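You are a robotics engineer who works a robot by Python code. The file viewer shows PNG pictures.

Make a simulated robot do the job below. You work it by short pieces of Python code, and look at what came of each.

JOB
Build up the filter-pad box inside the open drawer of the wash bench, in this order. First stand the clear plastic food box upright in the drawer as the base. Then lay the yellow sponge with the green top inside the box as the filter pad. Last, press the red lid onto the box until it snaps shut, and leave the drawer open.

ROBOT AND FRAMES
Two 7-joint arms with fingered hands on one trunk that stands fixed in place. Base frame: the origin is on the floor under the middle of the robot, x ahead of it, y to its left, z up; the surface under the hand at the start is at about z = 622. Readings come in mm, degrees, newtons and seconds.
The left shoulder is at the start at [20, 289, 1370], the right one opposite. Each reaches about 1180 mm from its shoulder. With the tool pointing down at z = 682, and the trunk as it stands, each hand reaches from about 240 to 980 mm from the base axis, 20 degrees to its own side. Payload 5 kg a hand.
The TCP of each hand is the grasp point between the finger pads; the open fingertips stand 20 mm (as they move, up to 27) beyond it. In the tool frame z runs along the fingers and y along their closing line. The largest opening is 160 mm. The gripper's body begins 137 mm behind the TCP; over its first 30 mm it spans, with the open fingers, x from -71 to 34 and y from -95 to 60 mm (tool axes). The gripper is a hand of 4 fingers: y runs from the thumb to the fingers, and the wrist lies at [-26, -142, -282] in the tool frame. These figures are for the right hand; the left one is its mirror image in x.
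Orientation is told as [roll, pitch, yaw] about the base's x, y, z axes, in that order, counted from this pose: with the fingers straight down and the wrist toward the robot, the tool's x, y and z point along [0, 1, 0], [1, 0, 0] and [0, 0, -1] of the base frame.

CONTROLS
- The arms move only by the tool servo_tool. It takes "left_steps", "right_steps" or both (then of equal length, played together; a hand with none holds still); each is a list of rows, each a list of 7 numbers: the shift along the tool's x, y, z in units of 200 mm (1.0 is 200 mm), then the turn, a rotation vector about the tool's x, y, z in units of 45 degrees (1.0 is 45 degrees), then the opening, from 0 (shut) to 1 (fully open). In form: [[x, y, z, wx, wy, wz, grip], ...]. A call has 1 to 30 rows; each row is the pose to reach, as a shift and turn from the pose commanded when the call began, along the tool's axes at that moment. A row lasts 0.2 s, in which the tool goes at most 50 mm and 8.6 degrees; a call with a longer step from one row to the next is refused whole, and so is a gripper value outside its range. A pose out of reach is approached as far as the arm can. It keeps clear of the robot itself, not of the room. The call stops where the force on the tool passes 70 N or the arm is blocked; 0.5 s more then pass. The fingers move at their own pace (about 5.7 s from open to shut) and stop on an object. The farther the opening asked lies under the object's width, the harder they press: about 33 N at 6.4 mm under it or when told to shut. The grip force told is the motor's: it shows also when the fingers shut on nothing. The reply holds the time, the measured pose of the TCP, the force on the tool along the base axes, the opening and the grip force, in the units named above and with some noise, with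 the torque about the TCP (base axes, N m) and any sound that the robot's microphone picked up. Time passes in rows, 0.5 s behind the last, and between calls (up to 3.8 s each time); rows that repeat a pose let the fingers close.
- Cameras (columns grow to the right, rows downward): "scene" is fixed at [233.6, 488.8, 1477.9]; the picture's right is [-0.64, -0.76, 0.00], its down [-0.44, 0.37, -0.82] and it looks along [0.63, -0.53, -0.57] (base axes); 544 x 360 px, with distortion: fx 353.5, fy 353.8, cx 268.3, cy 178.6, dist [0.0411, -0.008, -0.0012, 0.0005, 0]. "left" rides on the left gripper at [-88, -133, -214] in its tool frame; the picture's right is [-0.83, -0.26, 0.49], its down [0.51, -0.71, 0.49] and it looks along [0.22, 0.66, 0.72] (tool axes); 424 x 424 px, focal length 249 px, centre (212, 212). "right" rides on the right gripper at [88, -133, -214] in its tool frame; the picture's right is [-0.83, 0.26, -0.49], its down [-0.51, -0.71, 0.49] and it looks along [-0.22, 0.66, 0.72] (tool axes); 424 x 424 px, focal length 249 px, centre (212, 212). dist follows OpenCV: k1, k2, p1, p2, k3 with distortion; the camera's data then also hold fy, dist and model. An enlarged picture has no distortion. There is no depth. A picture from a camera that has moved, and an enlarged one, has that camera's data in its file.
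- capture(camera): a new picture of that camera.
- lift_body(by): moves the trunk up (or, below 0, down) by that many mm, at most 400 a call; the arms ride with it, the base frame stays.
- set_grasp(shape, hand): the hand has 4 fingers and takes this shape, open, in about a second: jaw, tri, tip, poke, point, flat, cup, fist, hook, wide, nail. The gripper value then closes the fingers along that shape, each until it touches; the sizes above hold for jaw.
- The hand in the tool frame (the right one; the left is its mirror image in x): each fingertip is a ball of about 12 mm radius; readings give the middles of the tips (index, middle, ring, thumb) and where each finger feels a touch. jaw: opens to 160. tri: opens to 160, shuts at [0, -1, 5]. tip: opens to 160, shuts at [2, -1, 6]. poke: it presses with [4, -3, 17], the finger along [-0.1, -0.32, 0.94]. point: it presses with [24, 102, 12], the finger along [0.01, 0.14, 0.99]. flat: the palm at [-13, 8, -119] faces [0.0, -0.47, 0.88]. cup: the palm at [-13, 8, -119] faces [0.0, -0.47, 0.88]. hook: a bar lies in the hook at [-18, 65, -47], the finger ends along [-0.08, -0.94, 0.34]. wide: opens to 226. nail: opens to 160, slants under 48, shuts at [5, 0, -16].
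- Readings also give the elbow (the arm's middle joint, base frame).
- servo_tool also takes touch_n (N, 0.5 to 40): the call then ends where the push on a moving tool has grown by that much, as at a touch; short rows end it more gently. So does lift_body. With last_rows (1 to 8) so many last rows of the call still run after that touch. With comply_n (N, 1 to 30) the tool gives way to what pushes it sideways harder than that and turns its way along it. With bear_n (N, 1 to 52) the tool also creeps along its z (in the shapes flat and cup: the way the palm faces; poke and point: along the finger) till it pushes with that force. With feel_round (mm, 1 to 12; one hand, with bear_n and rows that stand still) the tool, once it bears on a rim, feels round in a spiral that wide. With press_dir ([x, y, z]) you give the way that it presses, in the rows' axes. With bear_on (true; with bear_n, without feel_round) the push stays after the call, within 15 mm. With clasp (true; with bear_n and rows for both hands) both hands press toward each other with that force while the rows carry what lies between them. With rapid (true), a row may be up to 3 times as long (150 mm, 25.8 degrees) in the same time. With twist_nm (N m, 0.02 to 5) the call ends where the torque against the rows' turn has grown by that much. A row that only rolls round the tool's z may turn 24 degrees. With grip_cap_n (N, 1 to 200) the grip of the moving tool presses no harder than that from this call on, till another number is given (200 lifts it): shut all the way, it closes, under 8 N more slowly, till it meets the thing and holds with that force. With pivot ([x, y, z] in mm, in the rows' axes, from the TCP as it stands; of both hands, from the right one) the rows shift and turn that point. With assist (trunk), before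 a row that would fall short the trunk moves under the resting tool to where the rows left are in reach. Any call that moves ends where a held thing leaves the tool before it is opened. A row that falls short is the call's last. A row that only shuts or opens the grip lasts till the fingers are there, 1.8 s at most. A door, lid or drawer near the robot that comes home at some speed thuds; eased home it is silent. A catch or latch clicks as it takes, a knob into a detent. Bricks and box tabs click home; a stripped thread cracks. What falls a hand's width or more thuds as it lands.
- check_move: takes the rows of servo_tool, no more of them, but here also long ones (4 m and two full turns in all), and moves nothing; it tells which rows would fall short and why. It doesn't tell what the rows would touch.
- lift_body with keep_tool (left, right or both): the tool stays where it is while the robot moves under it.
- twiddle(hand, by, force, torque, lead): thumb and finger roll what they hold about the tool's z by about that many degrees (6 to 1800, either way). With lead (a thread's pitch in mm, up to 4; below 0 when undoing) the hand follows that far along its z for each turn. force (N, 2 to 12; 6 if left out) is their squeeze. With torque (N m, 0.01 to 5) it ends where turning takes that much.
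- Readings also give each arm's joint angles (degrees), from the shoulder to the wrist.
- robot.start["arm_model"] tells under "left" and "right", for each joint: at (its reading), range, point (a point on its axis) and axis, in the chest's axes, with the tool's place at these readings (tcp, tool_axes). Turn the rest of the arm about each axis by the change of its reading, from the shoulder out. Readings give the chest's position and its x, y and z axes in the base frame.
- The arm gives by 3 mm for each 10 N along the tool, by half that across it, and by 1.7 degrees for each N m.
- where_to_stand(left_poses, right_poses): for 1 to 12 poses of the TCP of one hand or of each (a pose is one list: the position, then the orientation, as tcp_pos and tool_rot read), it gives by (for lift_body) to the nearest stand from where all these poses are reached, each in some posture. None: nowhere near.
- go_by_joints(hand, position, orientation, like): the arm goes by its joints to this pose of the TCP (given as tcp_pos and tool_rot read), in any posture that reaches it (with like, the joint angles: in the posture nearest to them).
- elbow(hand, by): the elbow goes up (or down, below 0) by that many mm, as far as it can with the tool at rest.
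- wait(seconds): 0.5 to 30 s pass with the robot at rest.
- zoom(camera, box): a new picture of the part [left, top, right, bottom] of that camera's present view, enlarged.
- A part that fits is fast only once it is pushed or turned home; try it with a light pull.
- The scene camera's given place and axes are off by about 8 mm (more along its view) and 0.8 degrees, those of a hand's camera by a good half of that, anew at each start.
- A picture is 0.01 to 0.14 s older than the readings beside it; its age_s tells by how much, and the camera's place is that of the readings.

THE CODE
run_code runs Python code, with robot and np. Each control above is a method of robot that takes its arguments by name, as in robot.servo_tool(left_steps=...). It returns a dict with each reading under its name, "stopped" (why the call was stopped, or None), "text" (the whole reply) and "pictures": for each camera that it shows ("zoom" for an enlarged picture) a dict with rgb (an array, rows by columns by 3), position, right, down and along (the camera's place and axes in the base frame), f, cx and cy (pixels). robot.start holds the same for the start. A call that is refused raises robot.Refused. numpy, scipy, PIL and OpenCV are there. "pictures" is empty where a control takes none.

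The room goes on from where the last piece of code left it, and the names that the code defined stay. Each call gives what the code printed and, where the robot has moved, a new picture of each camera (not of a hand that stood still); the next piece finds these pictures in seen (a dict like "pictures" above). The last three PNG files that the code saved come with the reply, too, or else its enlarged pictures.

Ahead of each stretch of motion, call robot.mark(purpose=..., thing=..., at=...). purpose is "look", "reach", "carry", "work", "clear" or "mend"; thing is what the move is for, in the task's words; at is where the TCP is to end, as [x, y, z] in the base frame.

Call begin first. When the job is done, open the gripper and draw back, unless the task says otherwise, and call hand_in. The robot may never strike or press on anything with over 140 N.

Request:
begin()

```text
The code runs in /workdir/runs/start0.
time_s: 0.0
left_tcp_pos: [791.9, 343.0, 1176.1]
left_tool_rot: [-0.1, 0.1, 0.1]
left_force: [-0.2, 0.0, 0.2]
left_moment: [0.01, -0.02, -0.02]
left_width: 159.7
left_grip_force: 0.1
left_shape: jaw
left_fingertips: [[-11.5, 91.0, 4.3], [18.2, 91.8, 6.1], [47.7, 93.1, -0.2], [1.1, -92.9, 3.2]]
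left_joint angles: [144.4, 8.0, -2.3, 95.3, -0.5, -11.6, -7.8]
left_elbow: [302.8, 352.4, 1708.5]
right_tcp_pos: [655.1, -332.5, 1207.2]
right_tool_rot: [0.0, 0.1, 0.0]
right_force: [0.0, -0.2, -0.1]
right_moment: [0.02, 0.0, -0.01]
right_width: 159.8
right_grip_force: 0.1
right_shape: jaw
right_fingertips: [[10.5, 90.4, 5.6], [-19.7, 92.3, 5.0], [-47.3, 92.9, -0.6], [0.9, -92.4, 3.0]]
right_joint angles: [160.8, 8.0, -4.3, 118.2, -9.1, -5.0, 0.1]
right_elbow: [197.5, -354.4, 1775.0]
trunk travel left (down, up): [-371.0, 319.0]
chest position: [10.0, -0.1, 1368.5]
chest axes: [[1.0, -0.0002, -0.0075], [0.0002, 1.0, 0.0], [0.0075, 0.0, 1.0]]
at 0 s; pictures: scene, right, left
```

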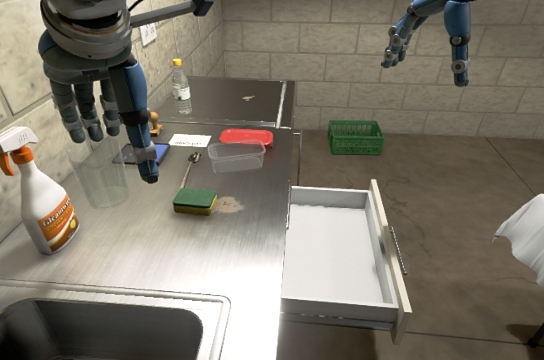

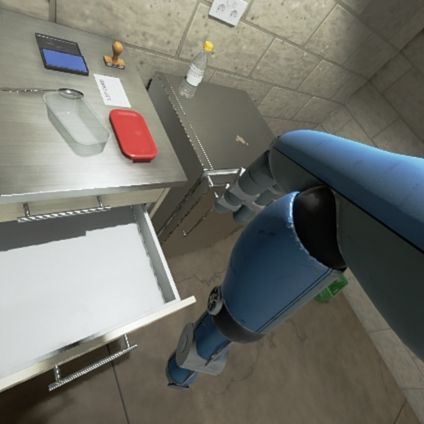

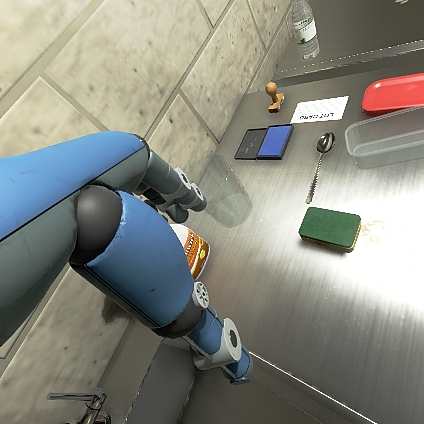

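```python
import cv2, json
from PIL import Image
s=robot.start
print(s.keys())
for k,v in s['pictures'].items():
    print(k,{a:(b if a!='rgb' else b.shape) for a,b in v.items()})
print(s['arm_model'])
z1=robot.zoom(camera='scene',box=[160,110,300,230])
print(z1['text'])
print({a:(b if a!='rgb' else b.shape) for a,b in z1['pictures']['zoom'].items()})
z2=robot.zoom(camera='right',box=[20,60,180,200])
z3=robot.zoom(camera='left',box=[274,60,424,270])
```

```text
dict_keys(['stopped', 'text', 'time_s', 'left_tcp_pos', 'left_tool_rot', 'left_force', 'left_moment', 'left_width', 'left_grip_force', 'left_shape', 'left_fingertips', 'left_joint angles', 'left_elbow', 'right_tcp_pos', 'right_tool_rot', 'right_force', 'right_moment', 'right_width', 'right_grip_force', 'right_shape', 'right_fingertips', 'right_joint angles', 'right_elbow', 'trunk travel left (down, up)', 'chest position', 'chest axes', 'pictures', 'arm_model'])
scene {'position': array([ 233.6,  488.8, 1477.9]), 'right': array([-0.6442, -0.7649,  0.    ]), 'down': array([-0.4384,  0.3692, -0.8195]), 'along': array([ 0.6268, -0.5279, -0.5731]), 'f': 353.5, 'cx': 268.3, 'cy': 178.6, 'fy': 353.8, 'dist': array([ 0.0411, -0.008 , -0.0012,  0.0005,  0.    ]), 'model': 'radial', 'age_s': 0.075, 'rgb': (360, 544, 3)}
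right {'position': array([ 523.3, -244.6, 1422.1]), 'right': array([ 0.2584, -0.8347,  0.4863]), 'down': array([-0.7106, -0.5053, -0.4897]), 'along': array([ 0.6544, -0.2191, -0.7237]), 'f': 248.8, 'cx': 212.0, 'cy': 212.0, 'age_s': 0.029, 'rgb': (424, 424, 3)}
left {'position': array([ 660.5,  254.4, 1389.9]), 'right': array([-0.2607, -0.8342, -0.486 ]), 'down': array([-0.7088,  0.5072, -0.4903]), 'along': array([ 0.6555,  0.2166, -0.7234]), 'f': 248.8, 'cx': 212.0, 'cy': 212.0, 'age_s': 0.038, 'rgb': (424, 424, 3)}
{'left': {'at': [144.42, 8.0, -2.32, 95.26, -0.51, -11.63, -7.83], 'range': [[-66.0, 170.0], [-23.0, 147.0], [-147.0, 147.0], [2.0, 144.0], [-164.0, 164.0], [-115.0, 115.0], [-172.0, 172.0]], 'point': [[9.7, 208.2, 1.0], [9.7, 289.0, 1.0], [86.2, 307.7, 109.7], [292.8, 352.6, 343.1], [415.2, 361.1, 283.1], [628.0, 368.8, 100.1], [661.7, 368.8, 56.7]], 'axis': [[0.0, -1.0, 0.0], [-0.8177, 0.0, 0.5757], [-0.5701, -0.1391, -0.8097], [-0.1132, 0.9895, -0.0903], [-0.758, -0.0272, 0.6516], [0.1074, -0.9907, 0.0835], [-0.6128, 0.0002, 0.7902]], 'slides': [False, False, False, False, False, False, False], 'tcp': [774.3, 342.3, -179.8], 'tool_axes': [[0.0003, 1.0, 0.0], [0.9999, -0.0003, 0.0139], [0.0139, 0.0, -0.9999]]}, 'right': {'at': [160.82, 7.97, -4.29, 118.19, -9.13, -4.96, 0.1], 'range': [[-66.0, 170.0], [-23.0, 147.0], [-147.0, 147.0], [2.0, 144.0], [-164.0, 164.0], [-115.0, 115.0], [-172.0, 172.0]], 'point': [[9.7, -208.3, 1.0], [9.7, -289.1, 1.0], [52.4, -307.7, 126.8], [184.7, -353.7, 408.9], [299.5, -359.1, 335.2], [490.1, -359.1, 129.1], [523.8, -359.1, 85.6]], 'axis': [[0.0, -1.0, 0.0], [0.9469, 0.0, -0.3215], [0.3184, -0.1387, 0.9378], [0.1153, 0.9876, 0.1069], [0.679, 0.0002, -0.7342], [0.0012, -1.0, 0.0008], [0.6129, 0.0001, -0.7902]], 'slides': [False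, False, False, False, False, False, False], 'tcp': [636.4, -332.6, -150.8], 'tool_axes': [[0.0001, 1.0, 0.0002], [0.9999, -0.0001, 0.014], [0.014, 0.0002, -0.9999]]}}
2.99 times; it has an f, cx and cy of its own
{'position': array([ 233.6,  488.8, 1477.9]), 'right': array([-0.6442, -0.7649,  0.    ]), 'down': array([-0.4384,  0.3692, -0.8195]), 'along': array([ 0.6268, -0.5279, -0.5731]), 'f': 1058.6, 'cx': 386.1, 'cy': 204.7, 'age_s': 0.075, 'rgb': (358, 544, 3)}
at 0 s; pictures: 002_zoom.png, 003_zoom.png, 004_zoom.png
```

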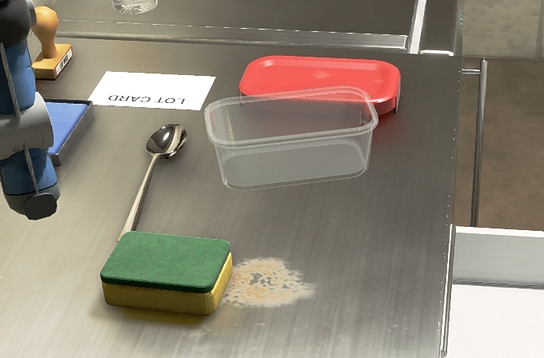

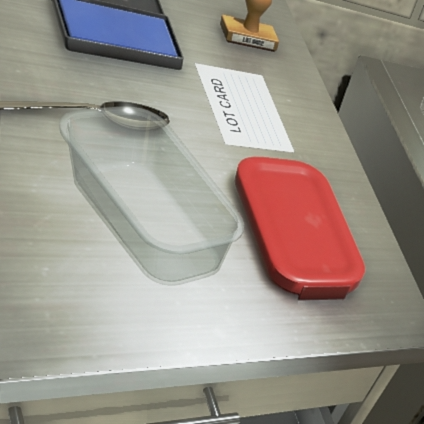

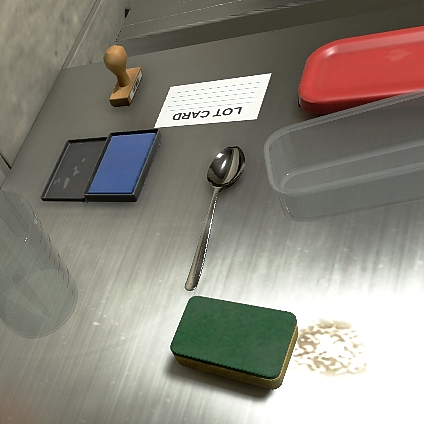

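```python
Z={}
def zoom(name,cam,box,scale=2):
    r=robot.zoom(camera=cam,box=box); p=r['pictures']['zoom']; Z[name]=p
    return p
def save(p,fn,scale=2,pts=None,grid=False):
    im=cv2.resize(np.ascontiguousarray(p['rgb']),None,fx=scale,fy=scale,interpolation=cv2.INTER_CUBIC)
    Image.fromarray(im).save(fn)
def ray(p,u,v):
    x=(u-p['cx'])/p['f']; y=(v-p['cy'])/p.get('fy',p['f'])
    if 'dist' in p:
        K=np.array([[p['f'],0,p['cx']],[0,p['fy'],p['cy']],[0,0,1.]])
        x,y=cv2.undistortPoints(np.array([[[u,v]]],float),K,np.array(p['dist']))[0,0]
    d=p['right']*x+p['down']*y+p['along']
    return np.array(p['position'],float),d/np.linalg.norm(d)
def onz(p,u,v,z):
    o,d=ray(p,u,v); return o+d*(z-o[2])/d[2]
def proj(p,P):
    P=np.atleast_2d(np.array(P,float))-p['position']
    x=P@p['right']/(P@p['along']); y=P@p['down']/(P@p['along'])
    if 'dist' in p:
        k1,k2,p1,p2,k3=p['dist']; r2=x*x+y*y; g=1+k1*r2+k2*r2*r2
        x,y=x*g+2*p1*x*y+p2*(r2+2*x*x), y*g+p1*(r2+2*y*y)+2*p2*x*y
    return np.c_[x*p['f']+p['cx'],y*p.get('fy',p['f'])+p['cy']]
def tri(*obs):
    A=np.zeros((3,3));b=np.zeros(3);rs=[]
    for p,u,v in obs:
        o,d=ray(p,u,v);M=np.eye(3)-np.outer(d,d);A+=M;b+=M@o;rs.append((o,M))
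    P=np.linalg.solve(A,b)
    return P,[round(float(np.linalg.norm(M@(P-o))),1) for o,M in rs]
save(zoom('s_box','scene',[195,118,285,178]),'a.png')
save(zoom('r_box','right',[38,84,118,164]),'b.png')
save(zoom('r_lid','right',[96,100,168,172]),'c.png')
```

```text
at 0 s; pictures: a.png, b.png, c.png
```

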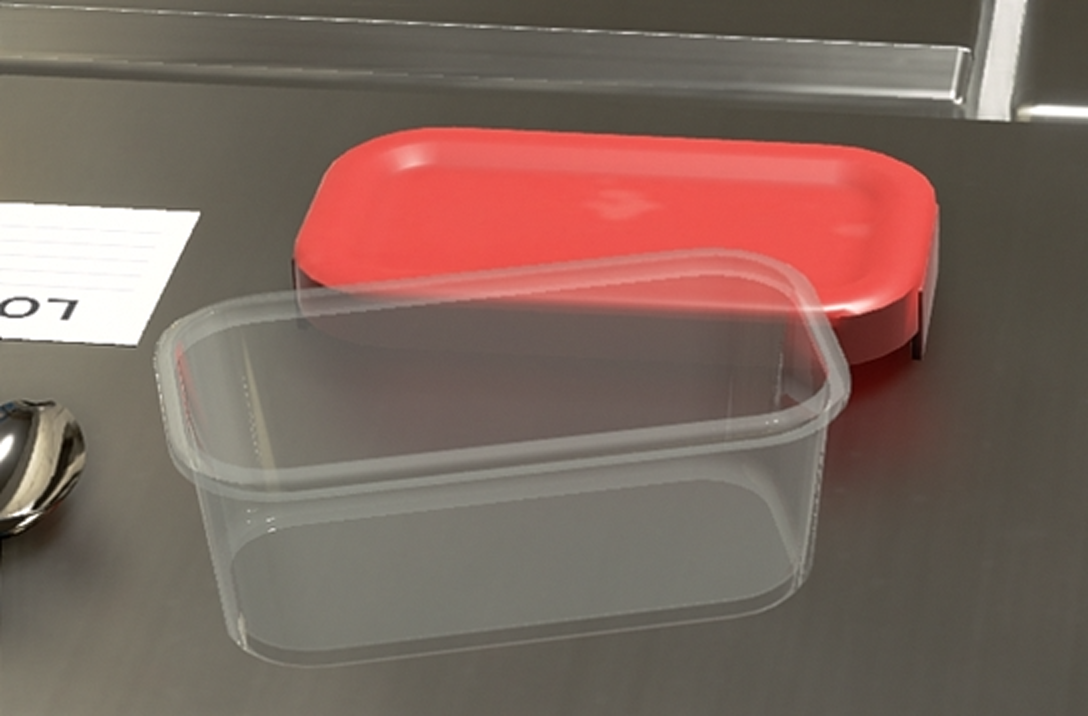

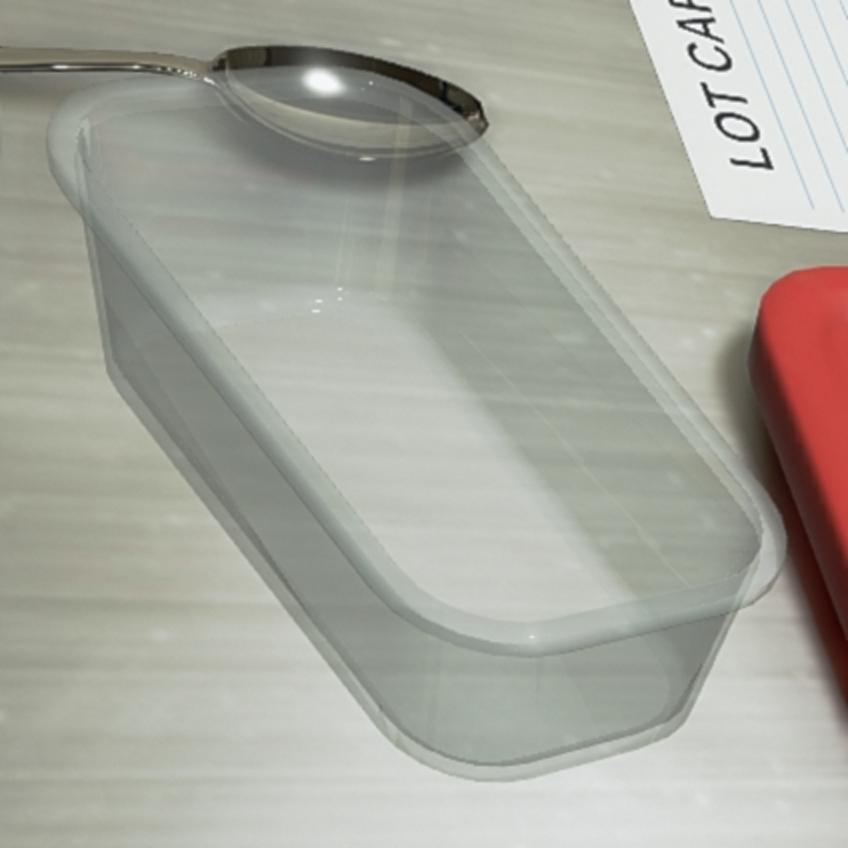

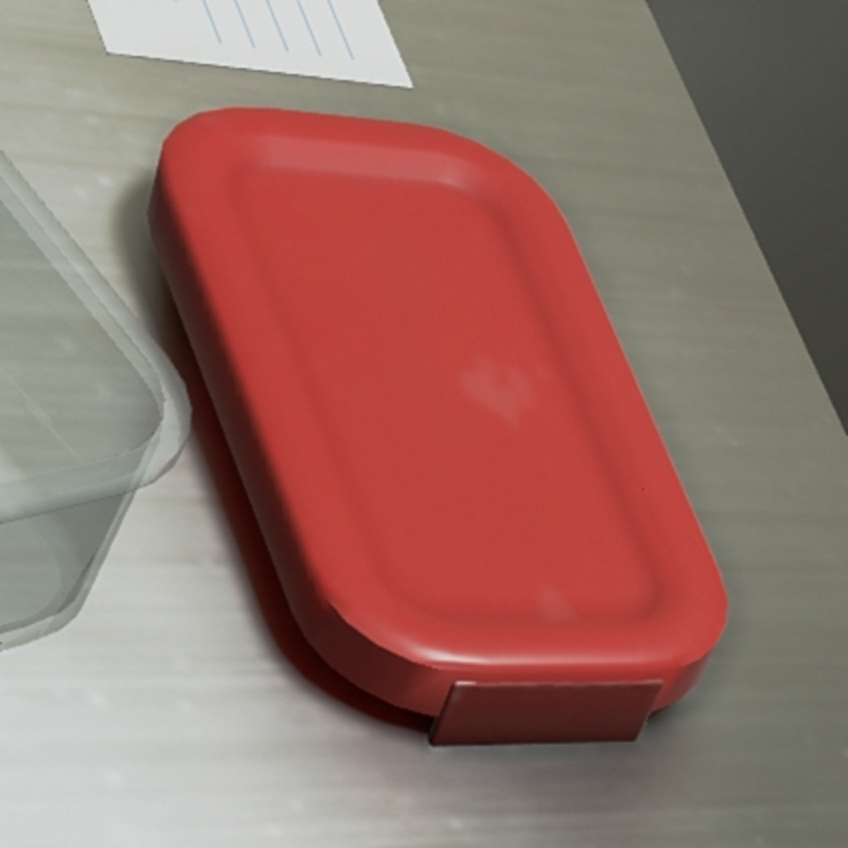

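```python
save(zoom('s_card','scene',[130,105,220,165]),'a.png')
save(zoom('r_card','right',[30,26,140,136]),'b.png')
save(zoom('l_card','left',[230,70,360,200]),'c.png')
```

```text
at 0 s; pictures: a.png, b.png, c.png
```

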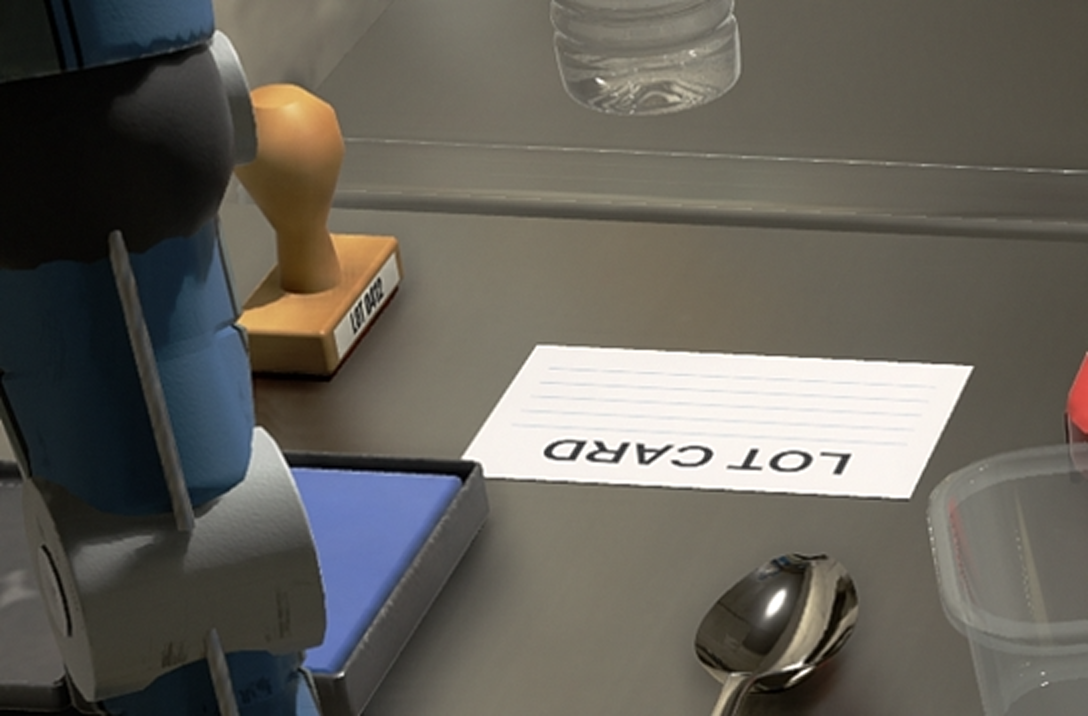

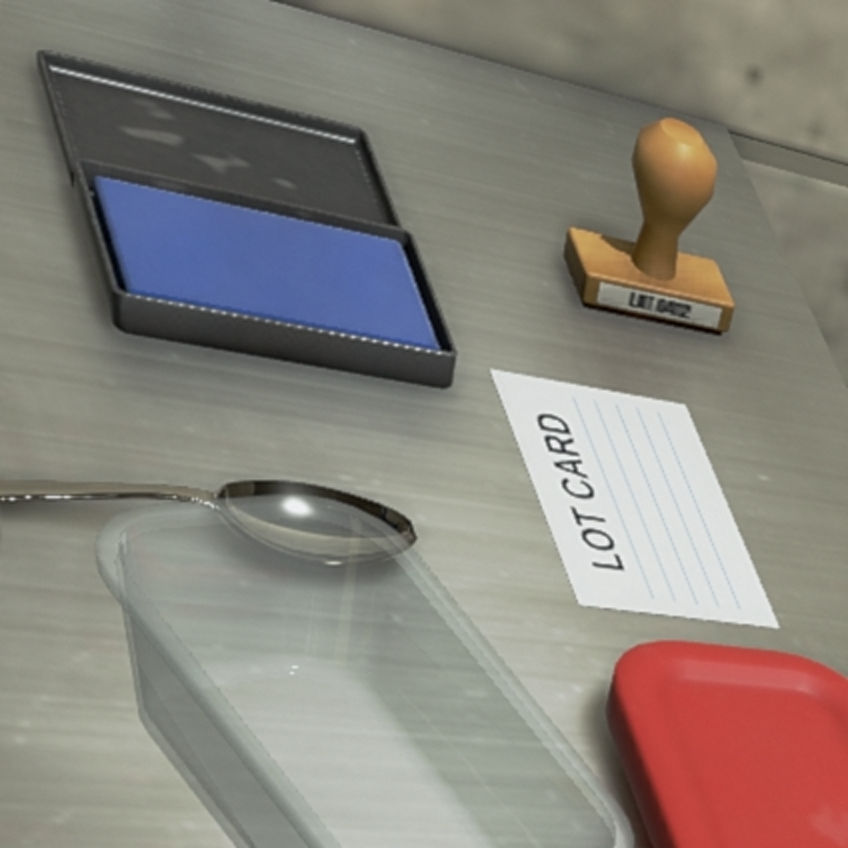

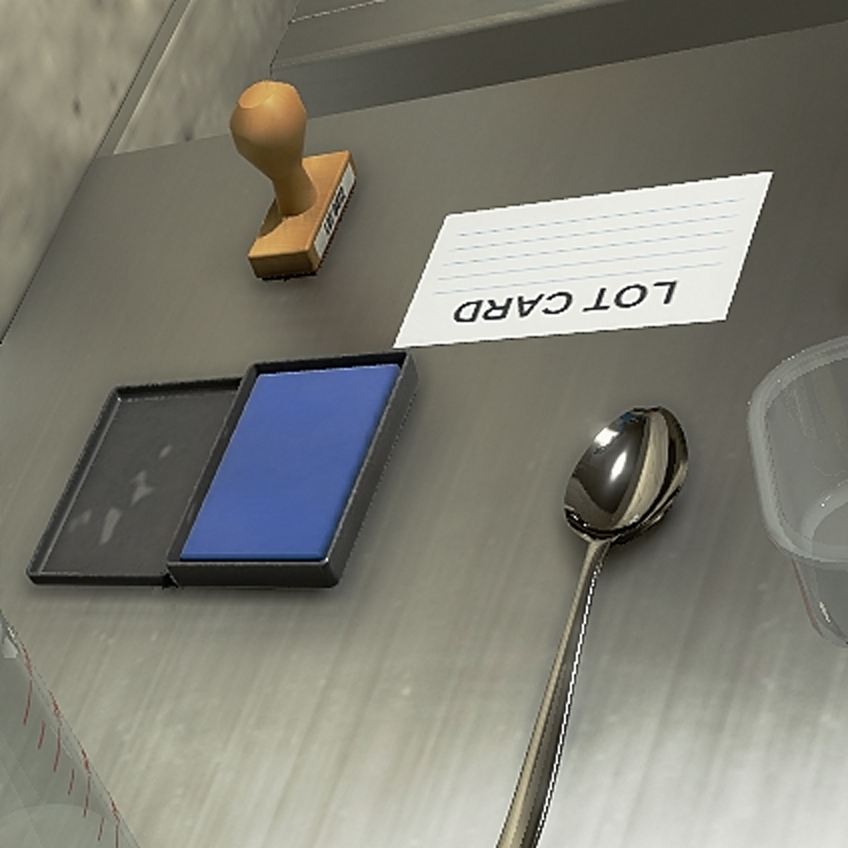

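```python
save(zoom('s_sp','scene',[160,165,250,225]),'a.png')
save(zoom('l_sp','left',[290,185,370,265]),'b.png')
save(zoom('l_box','left',[324,70,424,170]),'c.png')
```

```text
at 0 s; pictures: a.png, b.png, c.png
```

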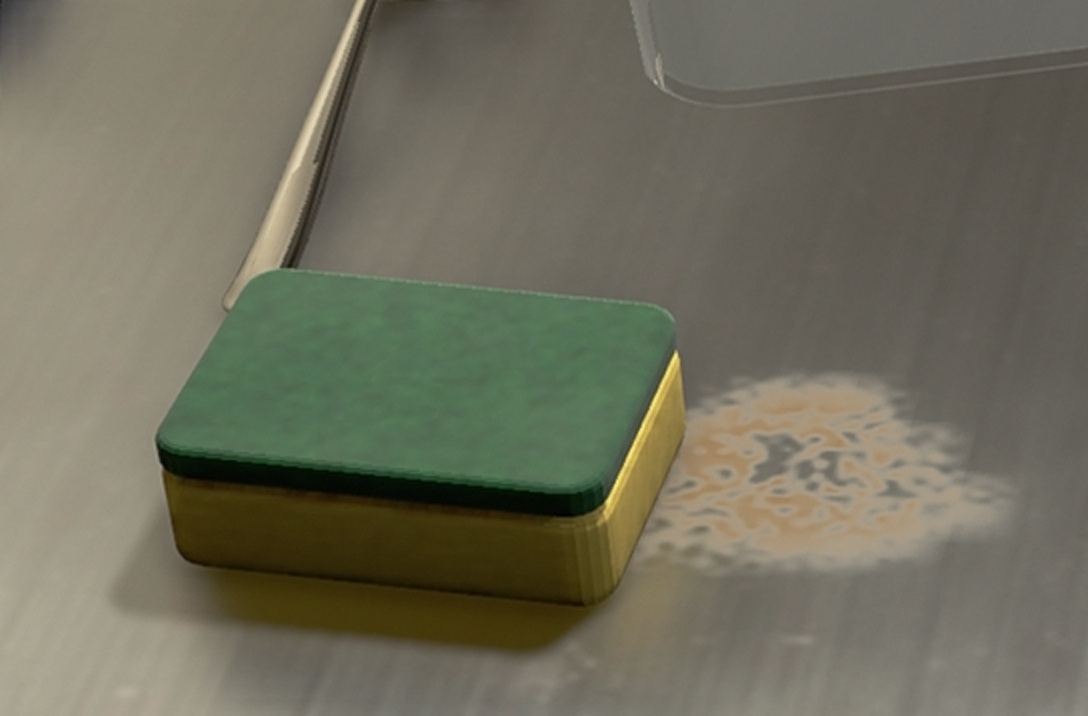

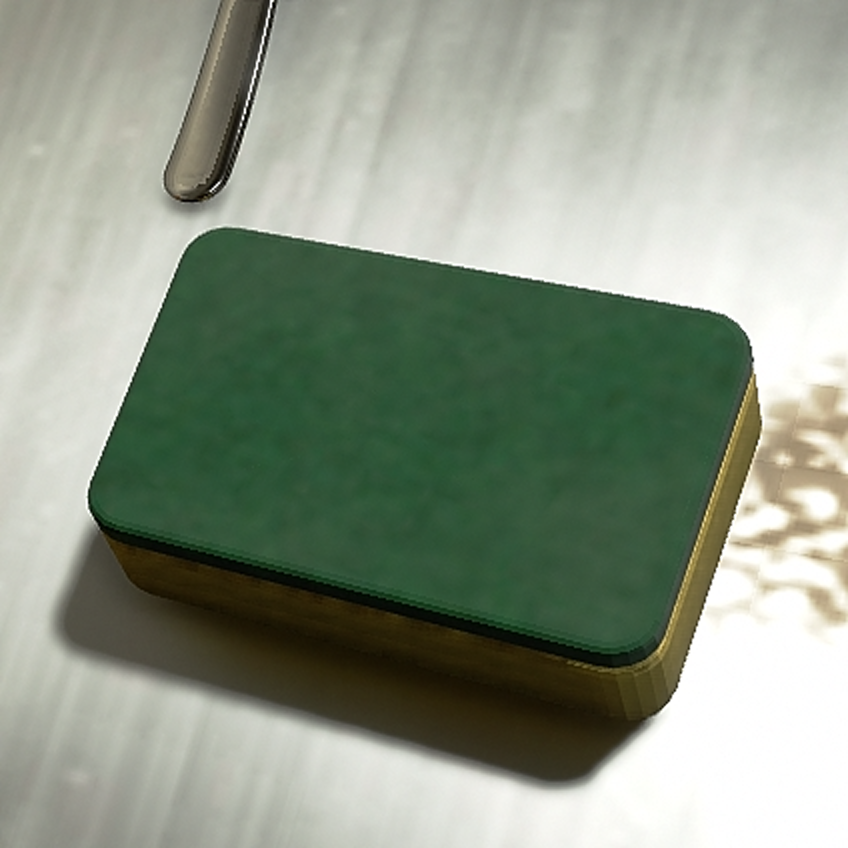

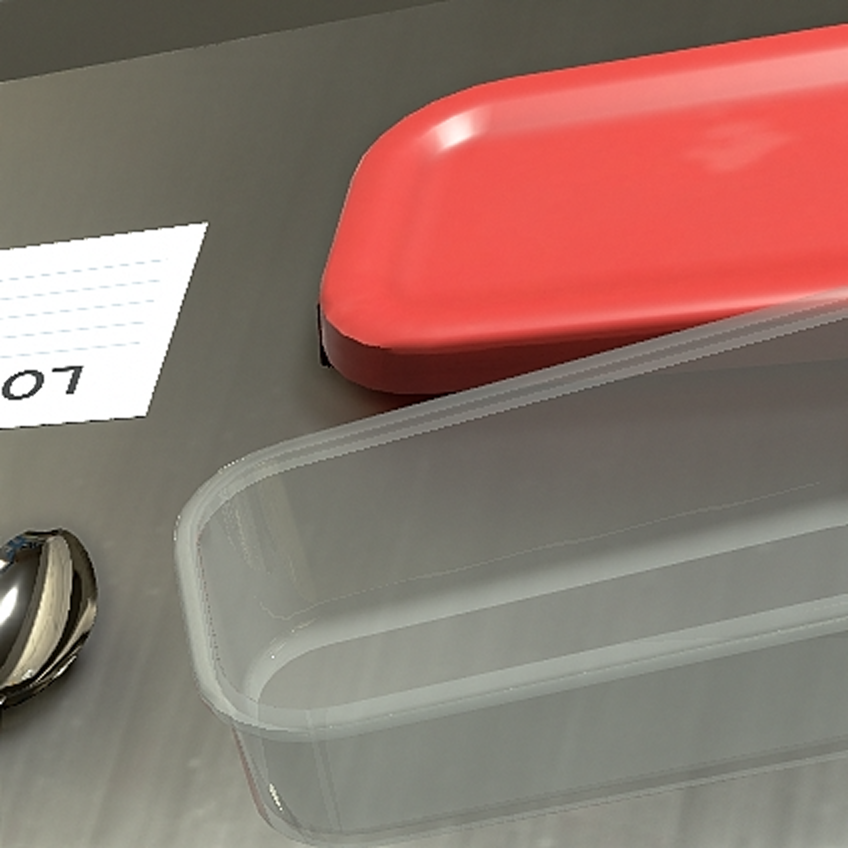

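```python
save(zoom('s_dr','scene',[220,165,490,345]),'a.png')
save(zoom('r_dr','right',[0,170,230,400]),'b.png')
save(zoom('s_all','scene',[0,0,544,360]),'c.png')
```

```text
at 0 s; pictures: a.png, b.png, c.png
```

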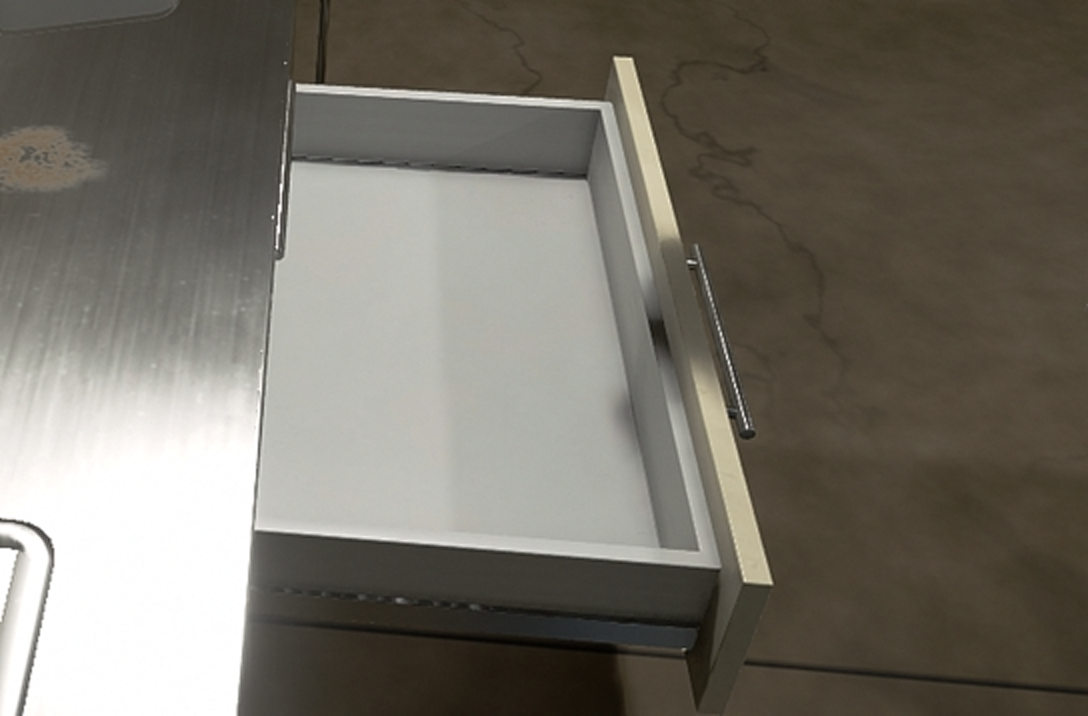

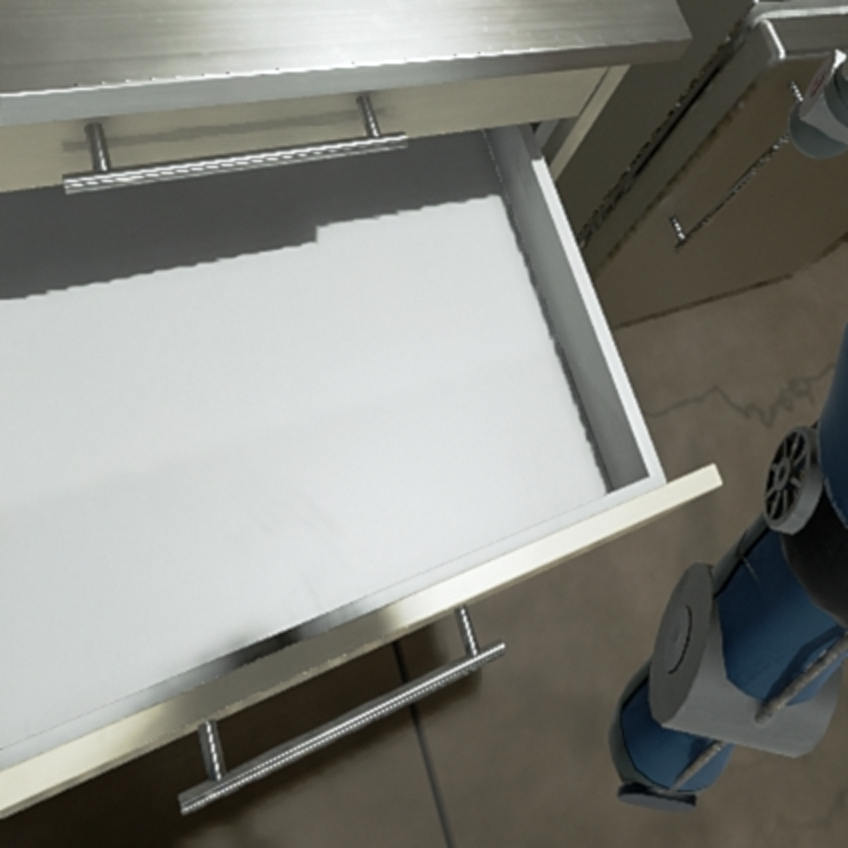

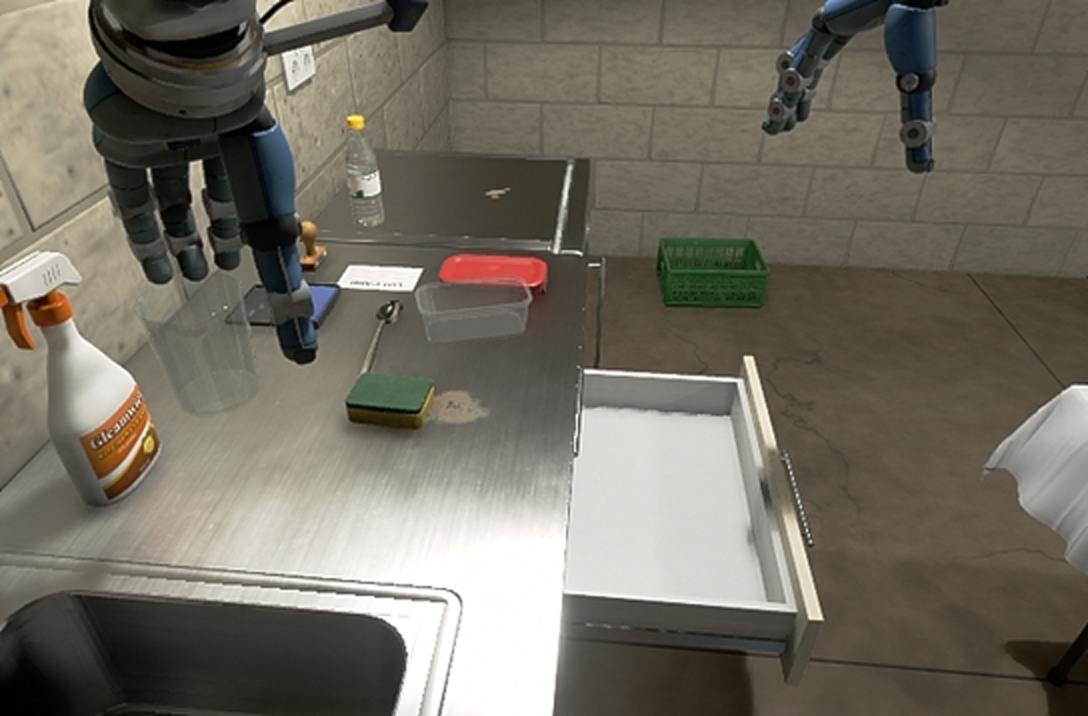

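```python
L={
'cardA':[('s_card',538,346),('r_card',686,405),('l_card',447,215)],
'cardB':[('s_card',974,366),('r_card',779,628),('l_card',773,171)],
'cardC':[('s_card',909,498),('r_card',581,604),('l_card',725,320)],
'cardD':[('r_card',490,369),('l_card',394,347)],
'st1':[('s_card',397,238),('r_card',735,305),('l_card',351,151)],
'st2':[('s_card',330,335),('r_card',587,276),('l_card',311,249)],
'ink1':[('s_card',462,476),('r_card',441,349),('l_card',400,364)],
'ink2':[('r_card',96,176),('l_card',181,557)],
'df1':[('s_dr',614,57),('r_dr',714,463)],
'df2':[('s_dr',632,57),('r_dr',722,484)],
'h1':[('s_dr',695,247),('r_dr',503,649)],
'h2':[('s_dr',747,434),('r_dr',181,803)],
'din':[('s_dr',601,108),('r_dr',650,476)],
'uh1':[('s_dr',291,82),('r_dr',407,140)],
'uh2':[('s_dr',279,256),('r_dr',65,185)],
'tabT':[('s_box',921,292),('r_lid',455,683)],
'tabB':[('s_box',921,359),('r_lid',433,745)],
}
for k,o in L.items():
    P,e=tri(*[(Z[n],u/2,v/2) for n,u,v in o]); print(k,P.round(1),e)
```

```text
cardA [1267.7   43.4  912.9] [7.2, 0.6, 7.2]
cardB [1179.2  -46.1  912.2] [7.7, 1.3, 7.4]
cardC [1126.7    7.5  911.5] [7.0, 1.1, 6.5]
cardD [1221.2  100.   910.4] [2.7, 2.7]
st1 [1324.    56.   929.3] [7.1, 0.1, 7.1]
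st2 [1279.6   97.8  929.5] [6.6, 0.6, 7.0]
ink1 [1189.5  103.9  925.7] [6.2, 0.3, 6.1]
ink2 [1169.4  220.1  922.7] [2.2, 2.2]
df1 [ 816.1 -493.   724.9] [6.3, 6.3]
df2 [ 804.1 -504.9  725.3] [5.4, 5.4]
h1 [ 651.3 -406.9  652.4] [3.1, 3.1]
h2 [ 510.4 -262.4  652.6] [3.8, 3.8]
din [ 794.9 -453.7  696.5] [5.5, 5.5]
uh1 [ 895.8 -158.5  807.9] [3.5, 3.5]
uh2 [756.3 -16.5 803.7] [3.9, 3.9]
tabT [ 980.7 -150.6  933.5] [4.2, 4.2]
tabB [ 981.1 -151.1  912.5] [4.1, 4.1]
at 0 s; pictures: none, as the robot has not moved
```

```python
save(zoom('s_lh','scene',[30,80,195,190]),'a.png')
save(zoom('s_rh','scene',[355,0,490,90]),'b.png')
save(zoom('r_f','right',[150,130,420,400]),'c.png')
```

```text
at 0 s; pictures: a.png, b.png, c.png
```

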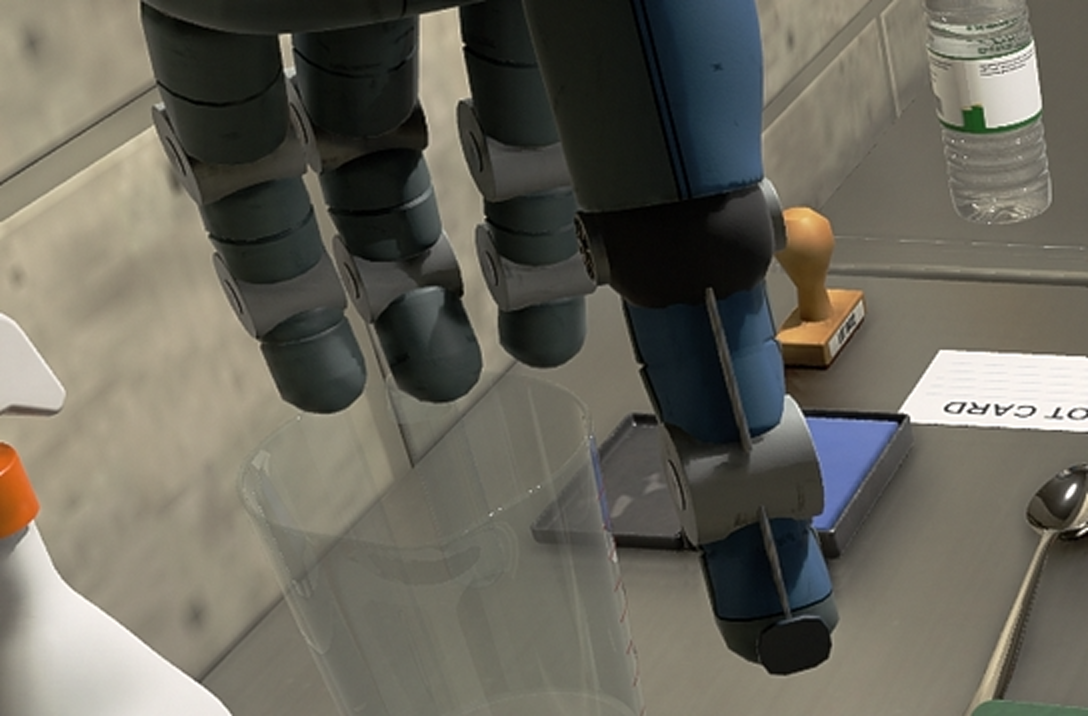

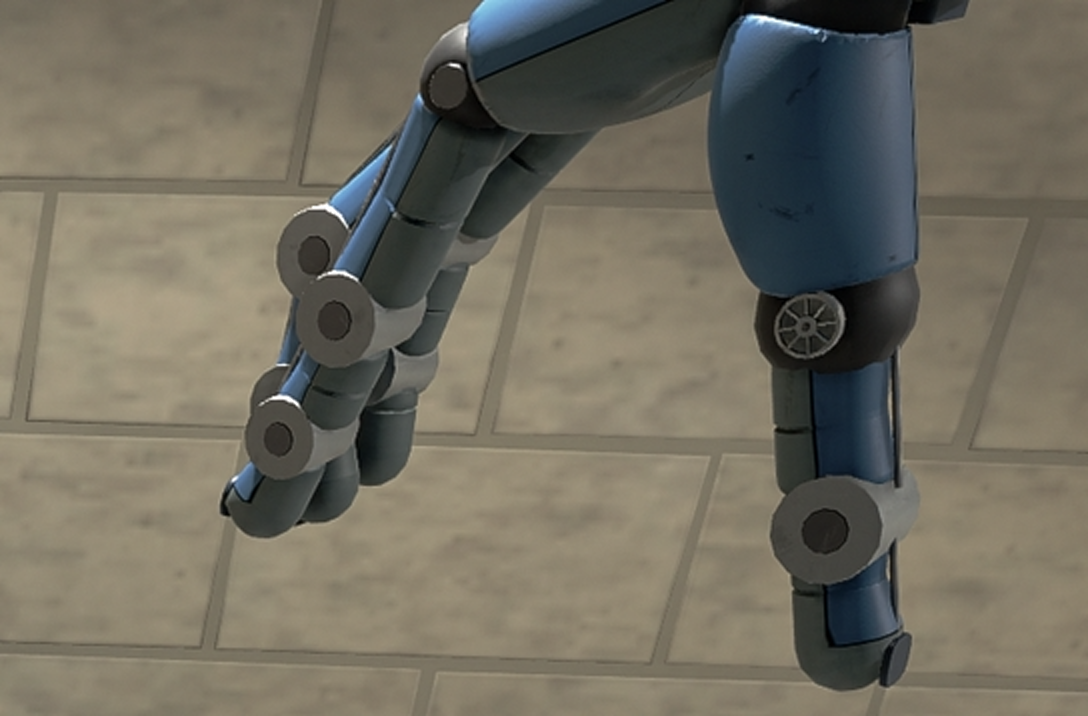

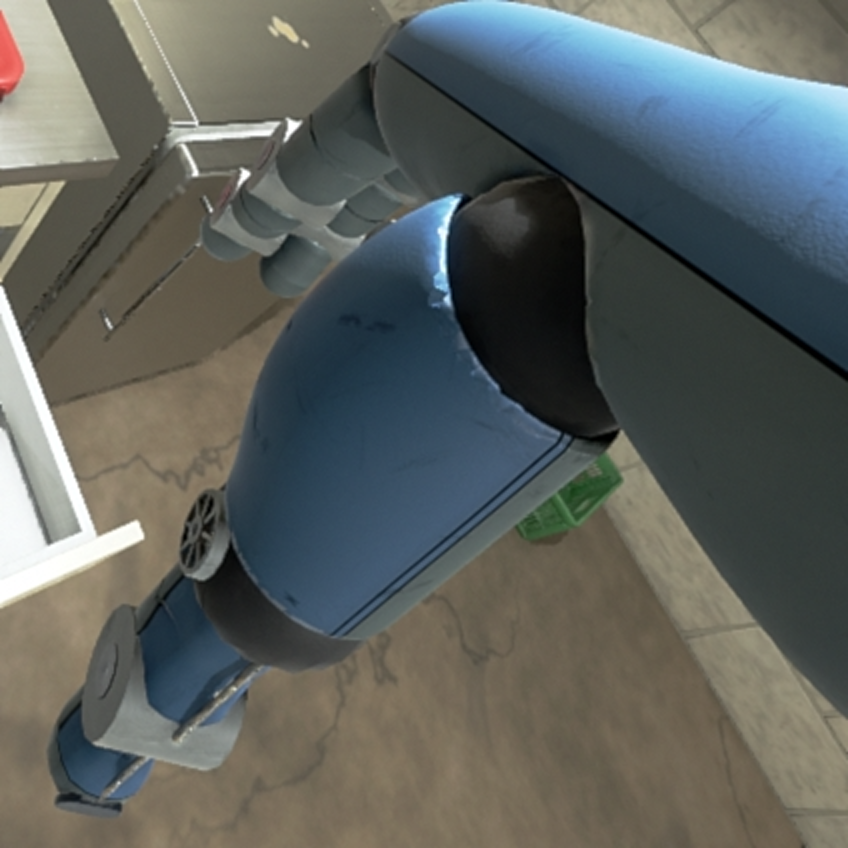

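```python
from scipy.spatial.transform import Rotation as Ro, Slerp
from scipy.optimize import least_squares
R0=np.array([[0,1,0],[1,0,0],[0,0,-1.]]).T
def Rtool(rpy): return Ro.from_euler('xyz',rpy,degrees=True).as_matrix()@R0
def rpy_of(R): return Ro.from_matrix(R@R0.T).as_euler('xyz',degrees=True)
def pose(r,h): return np.array(r[h+'_tcp_pos'],float),Rtool(r[h+'_tool_rot'])
def tips(r,h):
    p,R=pose(r,h); return p+np.array(r[h+'_fingertips'])@R.T
save(zoom('l_f','left',[4,130,274,400]),'c.png')
TL=tips(s,'left');TR=tips(s,'right')
print(proj(Z['s_lh'],TL)*2); print(proj(Z['s_rh'],TR)*2); print(proj(Z['r_f'],TR)*2); print(proj(Z['l_f'],TL)*2)
for k in Z: print(k,Z[k]['position'],Z[k]['along'],Z[k]['f'],Z[k]['cx'],Z[k]['cy'])
```

```text
[[513.96151535 322.3524124 ]
 [408.85955876 358.67497317]
 [290.03600175 369.59279477]
 [745.29892334 608.93773856]]
[[234.50320909 483.85935853]
 [285.23774814 462.42298468]
 [336.09302048 428.69032888]
 [807.99914825 618.70374191]]
[[230.50066473 231.58496805]
 [291.33267513 264.46593994]
 [351.66073074 289.77730693]
 [105.67405335 730.84920117]]
[[613.29580334 229.64712903]
 [557.07692589 267.06736313]
 [491.86931765 292.96287616]
 [733.32790124 740.21394548]]
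s_box [ 233.6  488.8 1477.9] [ 0.6268 -0.5279 -0.5731] 2115.7 440.9 361.7
r_box [ 523.3 -244.6 1422.1] [ 0.6544 -0.2191 -0.7237] 1318.6 922.2 678.4
r_lid [ 523.3 -244.6 1422.1] [ 0.6544 -0.2191 -0.7237] 1465.2 683.1 659.6
s_card [ 233.6  488.8 1477.9] [ 0.6268 -0.5279 -0.5731] 2115.7 827.4 438.7
r_card [ 523.3 -244.6 1422.1] [ 0.6544 -0.2191 -0.7237] 959.0 701.5 716.9
l_card [ 660.5  254.4 1389.9] [ 0.6555  0.2166 -0.7234] 811.5 -58.7 463.1
s_sp [ 233.6  488.8 1477.9] [ 0.6268 -0.5279 -0.5731] 2112.8 649.2 81.2
l_sp [ 660.5  254.4 1389.9] [ 0.6555  0.2166 -0.7234] 1318.6 -413.4 143.1
l_box [ 660.5  254.4 1389.9] [ 0.6555  0.2166 -0.7234] 1054.9 -474.9 602.1
s_dr [ 233.6  488.8 1477.9] [ 0.6268 -0.5279 -0.5731] 709.4 101.3 27.2
r_dr [ 523.3 -244.6 1422.1] [ 0.6544 -0.2191 -0.7237] 458.7 390.8 77.4
s_all [ 233.6  488.8 1477.9] [ 0.6268 -0.5279 -0.5731] 355.8 268.7 177.4
s_lh [ 233.6  488.8 1477.9] [ 0.6268 -0.5279 -0.5731] 1158.9 776.1 320.9
s_rh [ 233.6  488.8 1477.9] [ 0.6268 -0.5279 -0.5731] 1420.7 -337.5 707.3
r_f [ 523.3 -244.6 1422.1] [ 0.6544 -0.2191 -0.7237] 390.7 97.4 128.8
l_f [ 660.5  254.4 1389.9] [ 0.6555  0.2166 -0.7234] 390.7 326.6 128.8
at 0 s; pictures: c.png
```

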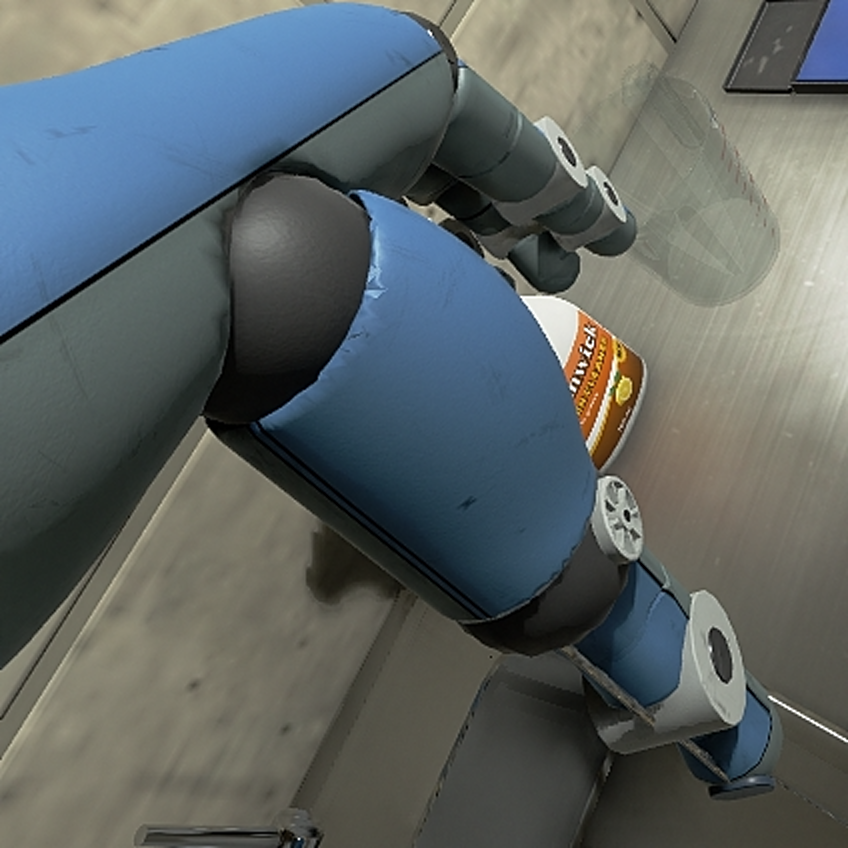

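```python
CAMI={'s':0,'r':1,'l':2}
COR=np.zeros((3,6))
def cor(name,C=None):
    C=COR if C is None else C
    p=dict(Z[name]); c=C[CAMI[name[0]]]
    M=np.c_[p['right'],p['down'],p['along']]
    U,_,Vt=np.linalg.svd(M); M=U@Vt
    p['position']=np.array(p['position'])+M@c[:3]
    M=M@Ro.from_rotvec(np.radians(c[3:])).as_matrix()
    p['right'],p['down'],p['along']=M.T
    return p
KN=[('s_lh',542,328,TL[0]),('s_lh',436,358,TL[1]),('s_lh',319,367,TL[2]),('s_lh',777,612,TL[3]),
('s_rh',266,503,TR[0]),('s_rh',323,489,TR[1]),('s_rh',380,453,TR[2]),('s_rh',843,642,TR[3]),
('r_f',229,236,TR[0]),('r_f',288,269,TR[1]),('r_f',100,750,TR[3]),('l_f',610,230,TL[0]),('l_f',552,265,TL[1]),('l_f',731,738,TL[3])]
def perp(p,u,v,P):
    o,d=ray(p,u,v); w=P-o; e=w-d*(w@d)
    a=np.cross(d,p['down']);a/=np.linalg.norm(a);b=np.cross(d,a)
    return np.array([e@a,e@b])
SAME=[['cardA','cardB','cardC','cardD'],['h1','h2'],['uh1','uh2'],['ink1','ink2']]
def bundle():
    global COR,PT
    keys=list(L)
    P0=np.array([tri(*[(cor(n),u/2,v/2) for n,u,v in L[k]])[0] for k in keys])
    def f(x):
        C=x[:18].reshape(3,6);P=dict(zip(keys,x[18:].reshape(-1,3)));r=[]
        cams={}
        def cm(n):
            if n not in cams: cams[n]=cor(n,C)
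            return cams[n]
        for k in keys:
            for n,u,v in L[k]: r+=list(perp(cm(n),u/2,v/2,P[k])/0.7)
        for n,u,v,Q in KN: r+=list(perp(cm(n),u/2,v/2,Q)/1.2)
        for g in SAME:
            z=np.array([P[k][2] for k in g]); r+=list((z-z.mean())/0.5)
        r.append((P['tabB'][2]-P['cardB'][2])/1.0)
        r+=list(C[0]/[5,5,8,.6,.6,.6])+list(C[1]/[3,3,4,.35,.35,.35])+list(C[2]/[3,3,4,.35,.35,.35])
        return np.array(r)
    o=least_squares(f,np.r_[COR.ravel(),P0.ravel()],loss='soft_l1')
    COR=o.x[:18].reshape(3,6);PT=dict(zip(keys,o.x[18:].reshape(-1,3)))
    print(COR.round(2),o.cost)
    for k in keys: print(k,PT[k].round(1),[round(float(np.linalg.norm(perp(cor(n),u/2,v/2,PT[k]))),1) for n,u,v in L[k]])
    print([(n,round(float(np.linalg.norm(perp(cor(n),u/2,v/2,Q))),1)) for n,u,v,Q in KN])
np.set_printoptions(suppress=True,linewidth=160)
bundle()
```

```text
[[-4.11 -0.3   1.43  0.26 -0.26 -0.56]
 [ 1.18 -1.74  1.39  0.05 -0.01 -0.03]
 [ 1.24  0.15  0.34 -0.08  0.03  0.21]] 15.227100160317054
cardA [1273.6   45.6  911. ] [0.2, 0.1, 0.2]
cardB [1184.   -44.1  911.1] [0.2, 0.4, 0.5]
cardC [1130.6    9.6  911. ] [0.1, 0.1, 0.2]
cardD [1219.5   99.3  911. ] [0.2, 0.2]
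st1 [1331.3   58.3  926.7] [0.1, 0.3, 0.3]
st2 [1286.3  100.3  926.9] [0.0, 0.1, 0.1]
ink1 [1194.9  106.2  923.7] [0.2, 0.3, 0.5]
ink2 [1168.   219.   923.6] [0.1, 0.1]
df1 [ 822.4 -489.8  731.5] [0.6, 0.7]
df2 [ 810.2 -501.3  732.5] [0.2, 0.2]
h1 [ 657.5 -403.8  661.3] [1.1, 1.7]
h2 [ 516.6 -261.3  661.1] [0.4, 0.3]
din [ 801.  -450.7  703.3] [0.1, 0.1]
uh1 [ 904.2 -157.3  806.4] [1.6, 0.5]
uh2 [761.8 -15.3 806. ] [1.1, 0.5]
tabT [ 990.8 -148.7  932.1] [0.1, 0.1]
tabB [ 991.  -149.3  911.2] [0.0, 0.0]
[('s_lh', 1.2), ('s_lh', 0.5), ('s_lh', 0.6), ('s_lh', 0.9), ('s_rh', 1.7), ('s_rh', 1.6), ('s_rh', 2.4), ('s_rh', 1.5), ('r_f', 0.5), ('r_f', 0.5), ('r_f', 1.8), ('l_f', 0.7), ('l_f', 0.8), ('l_f', 0.3)]
at 0 s; pictures: none, as the robot has not moved
```

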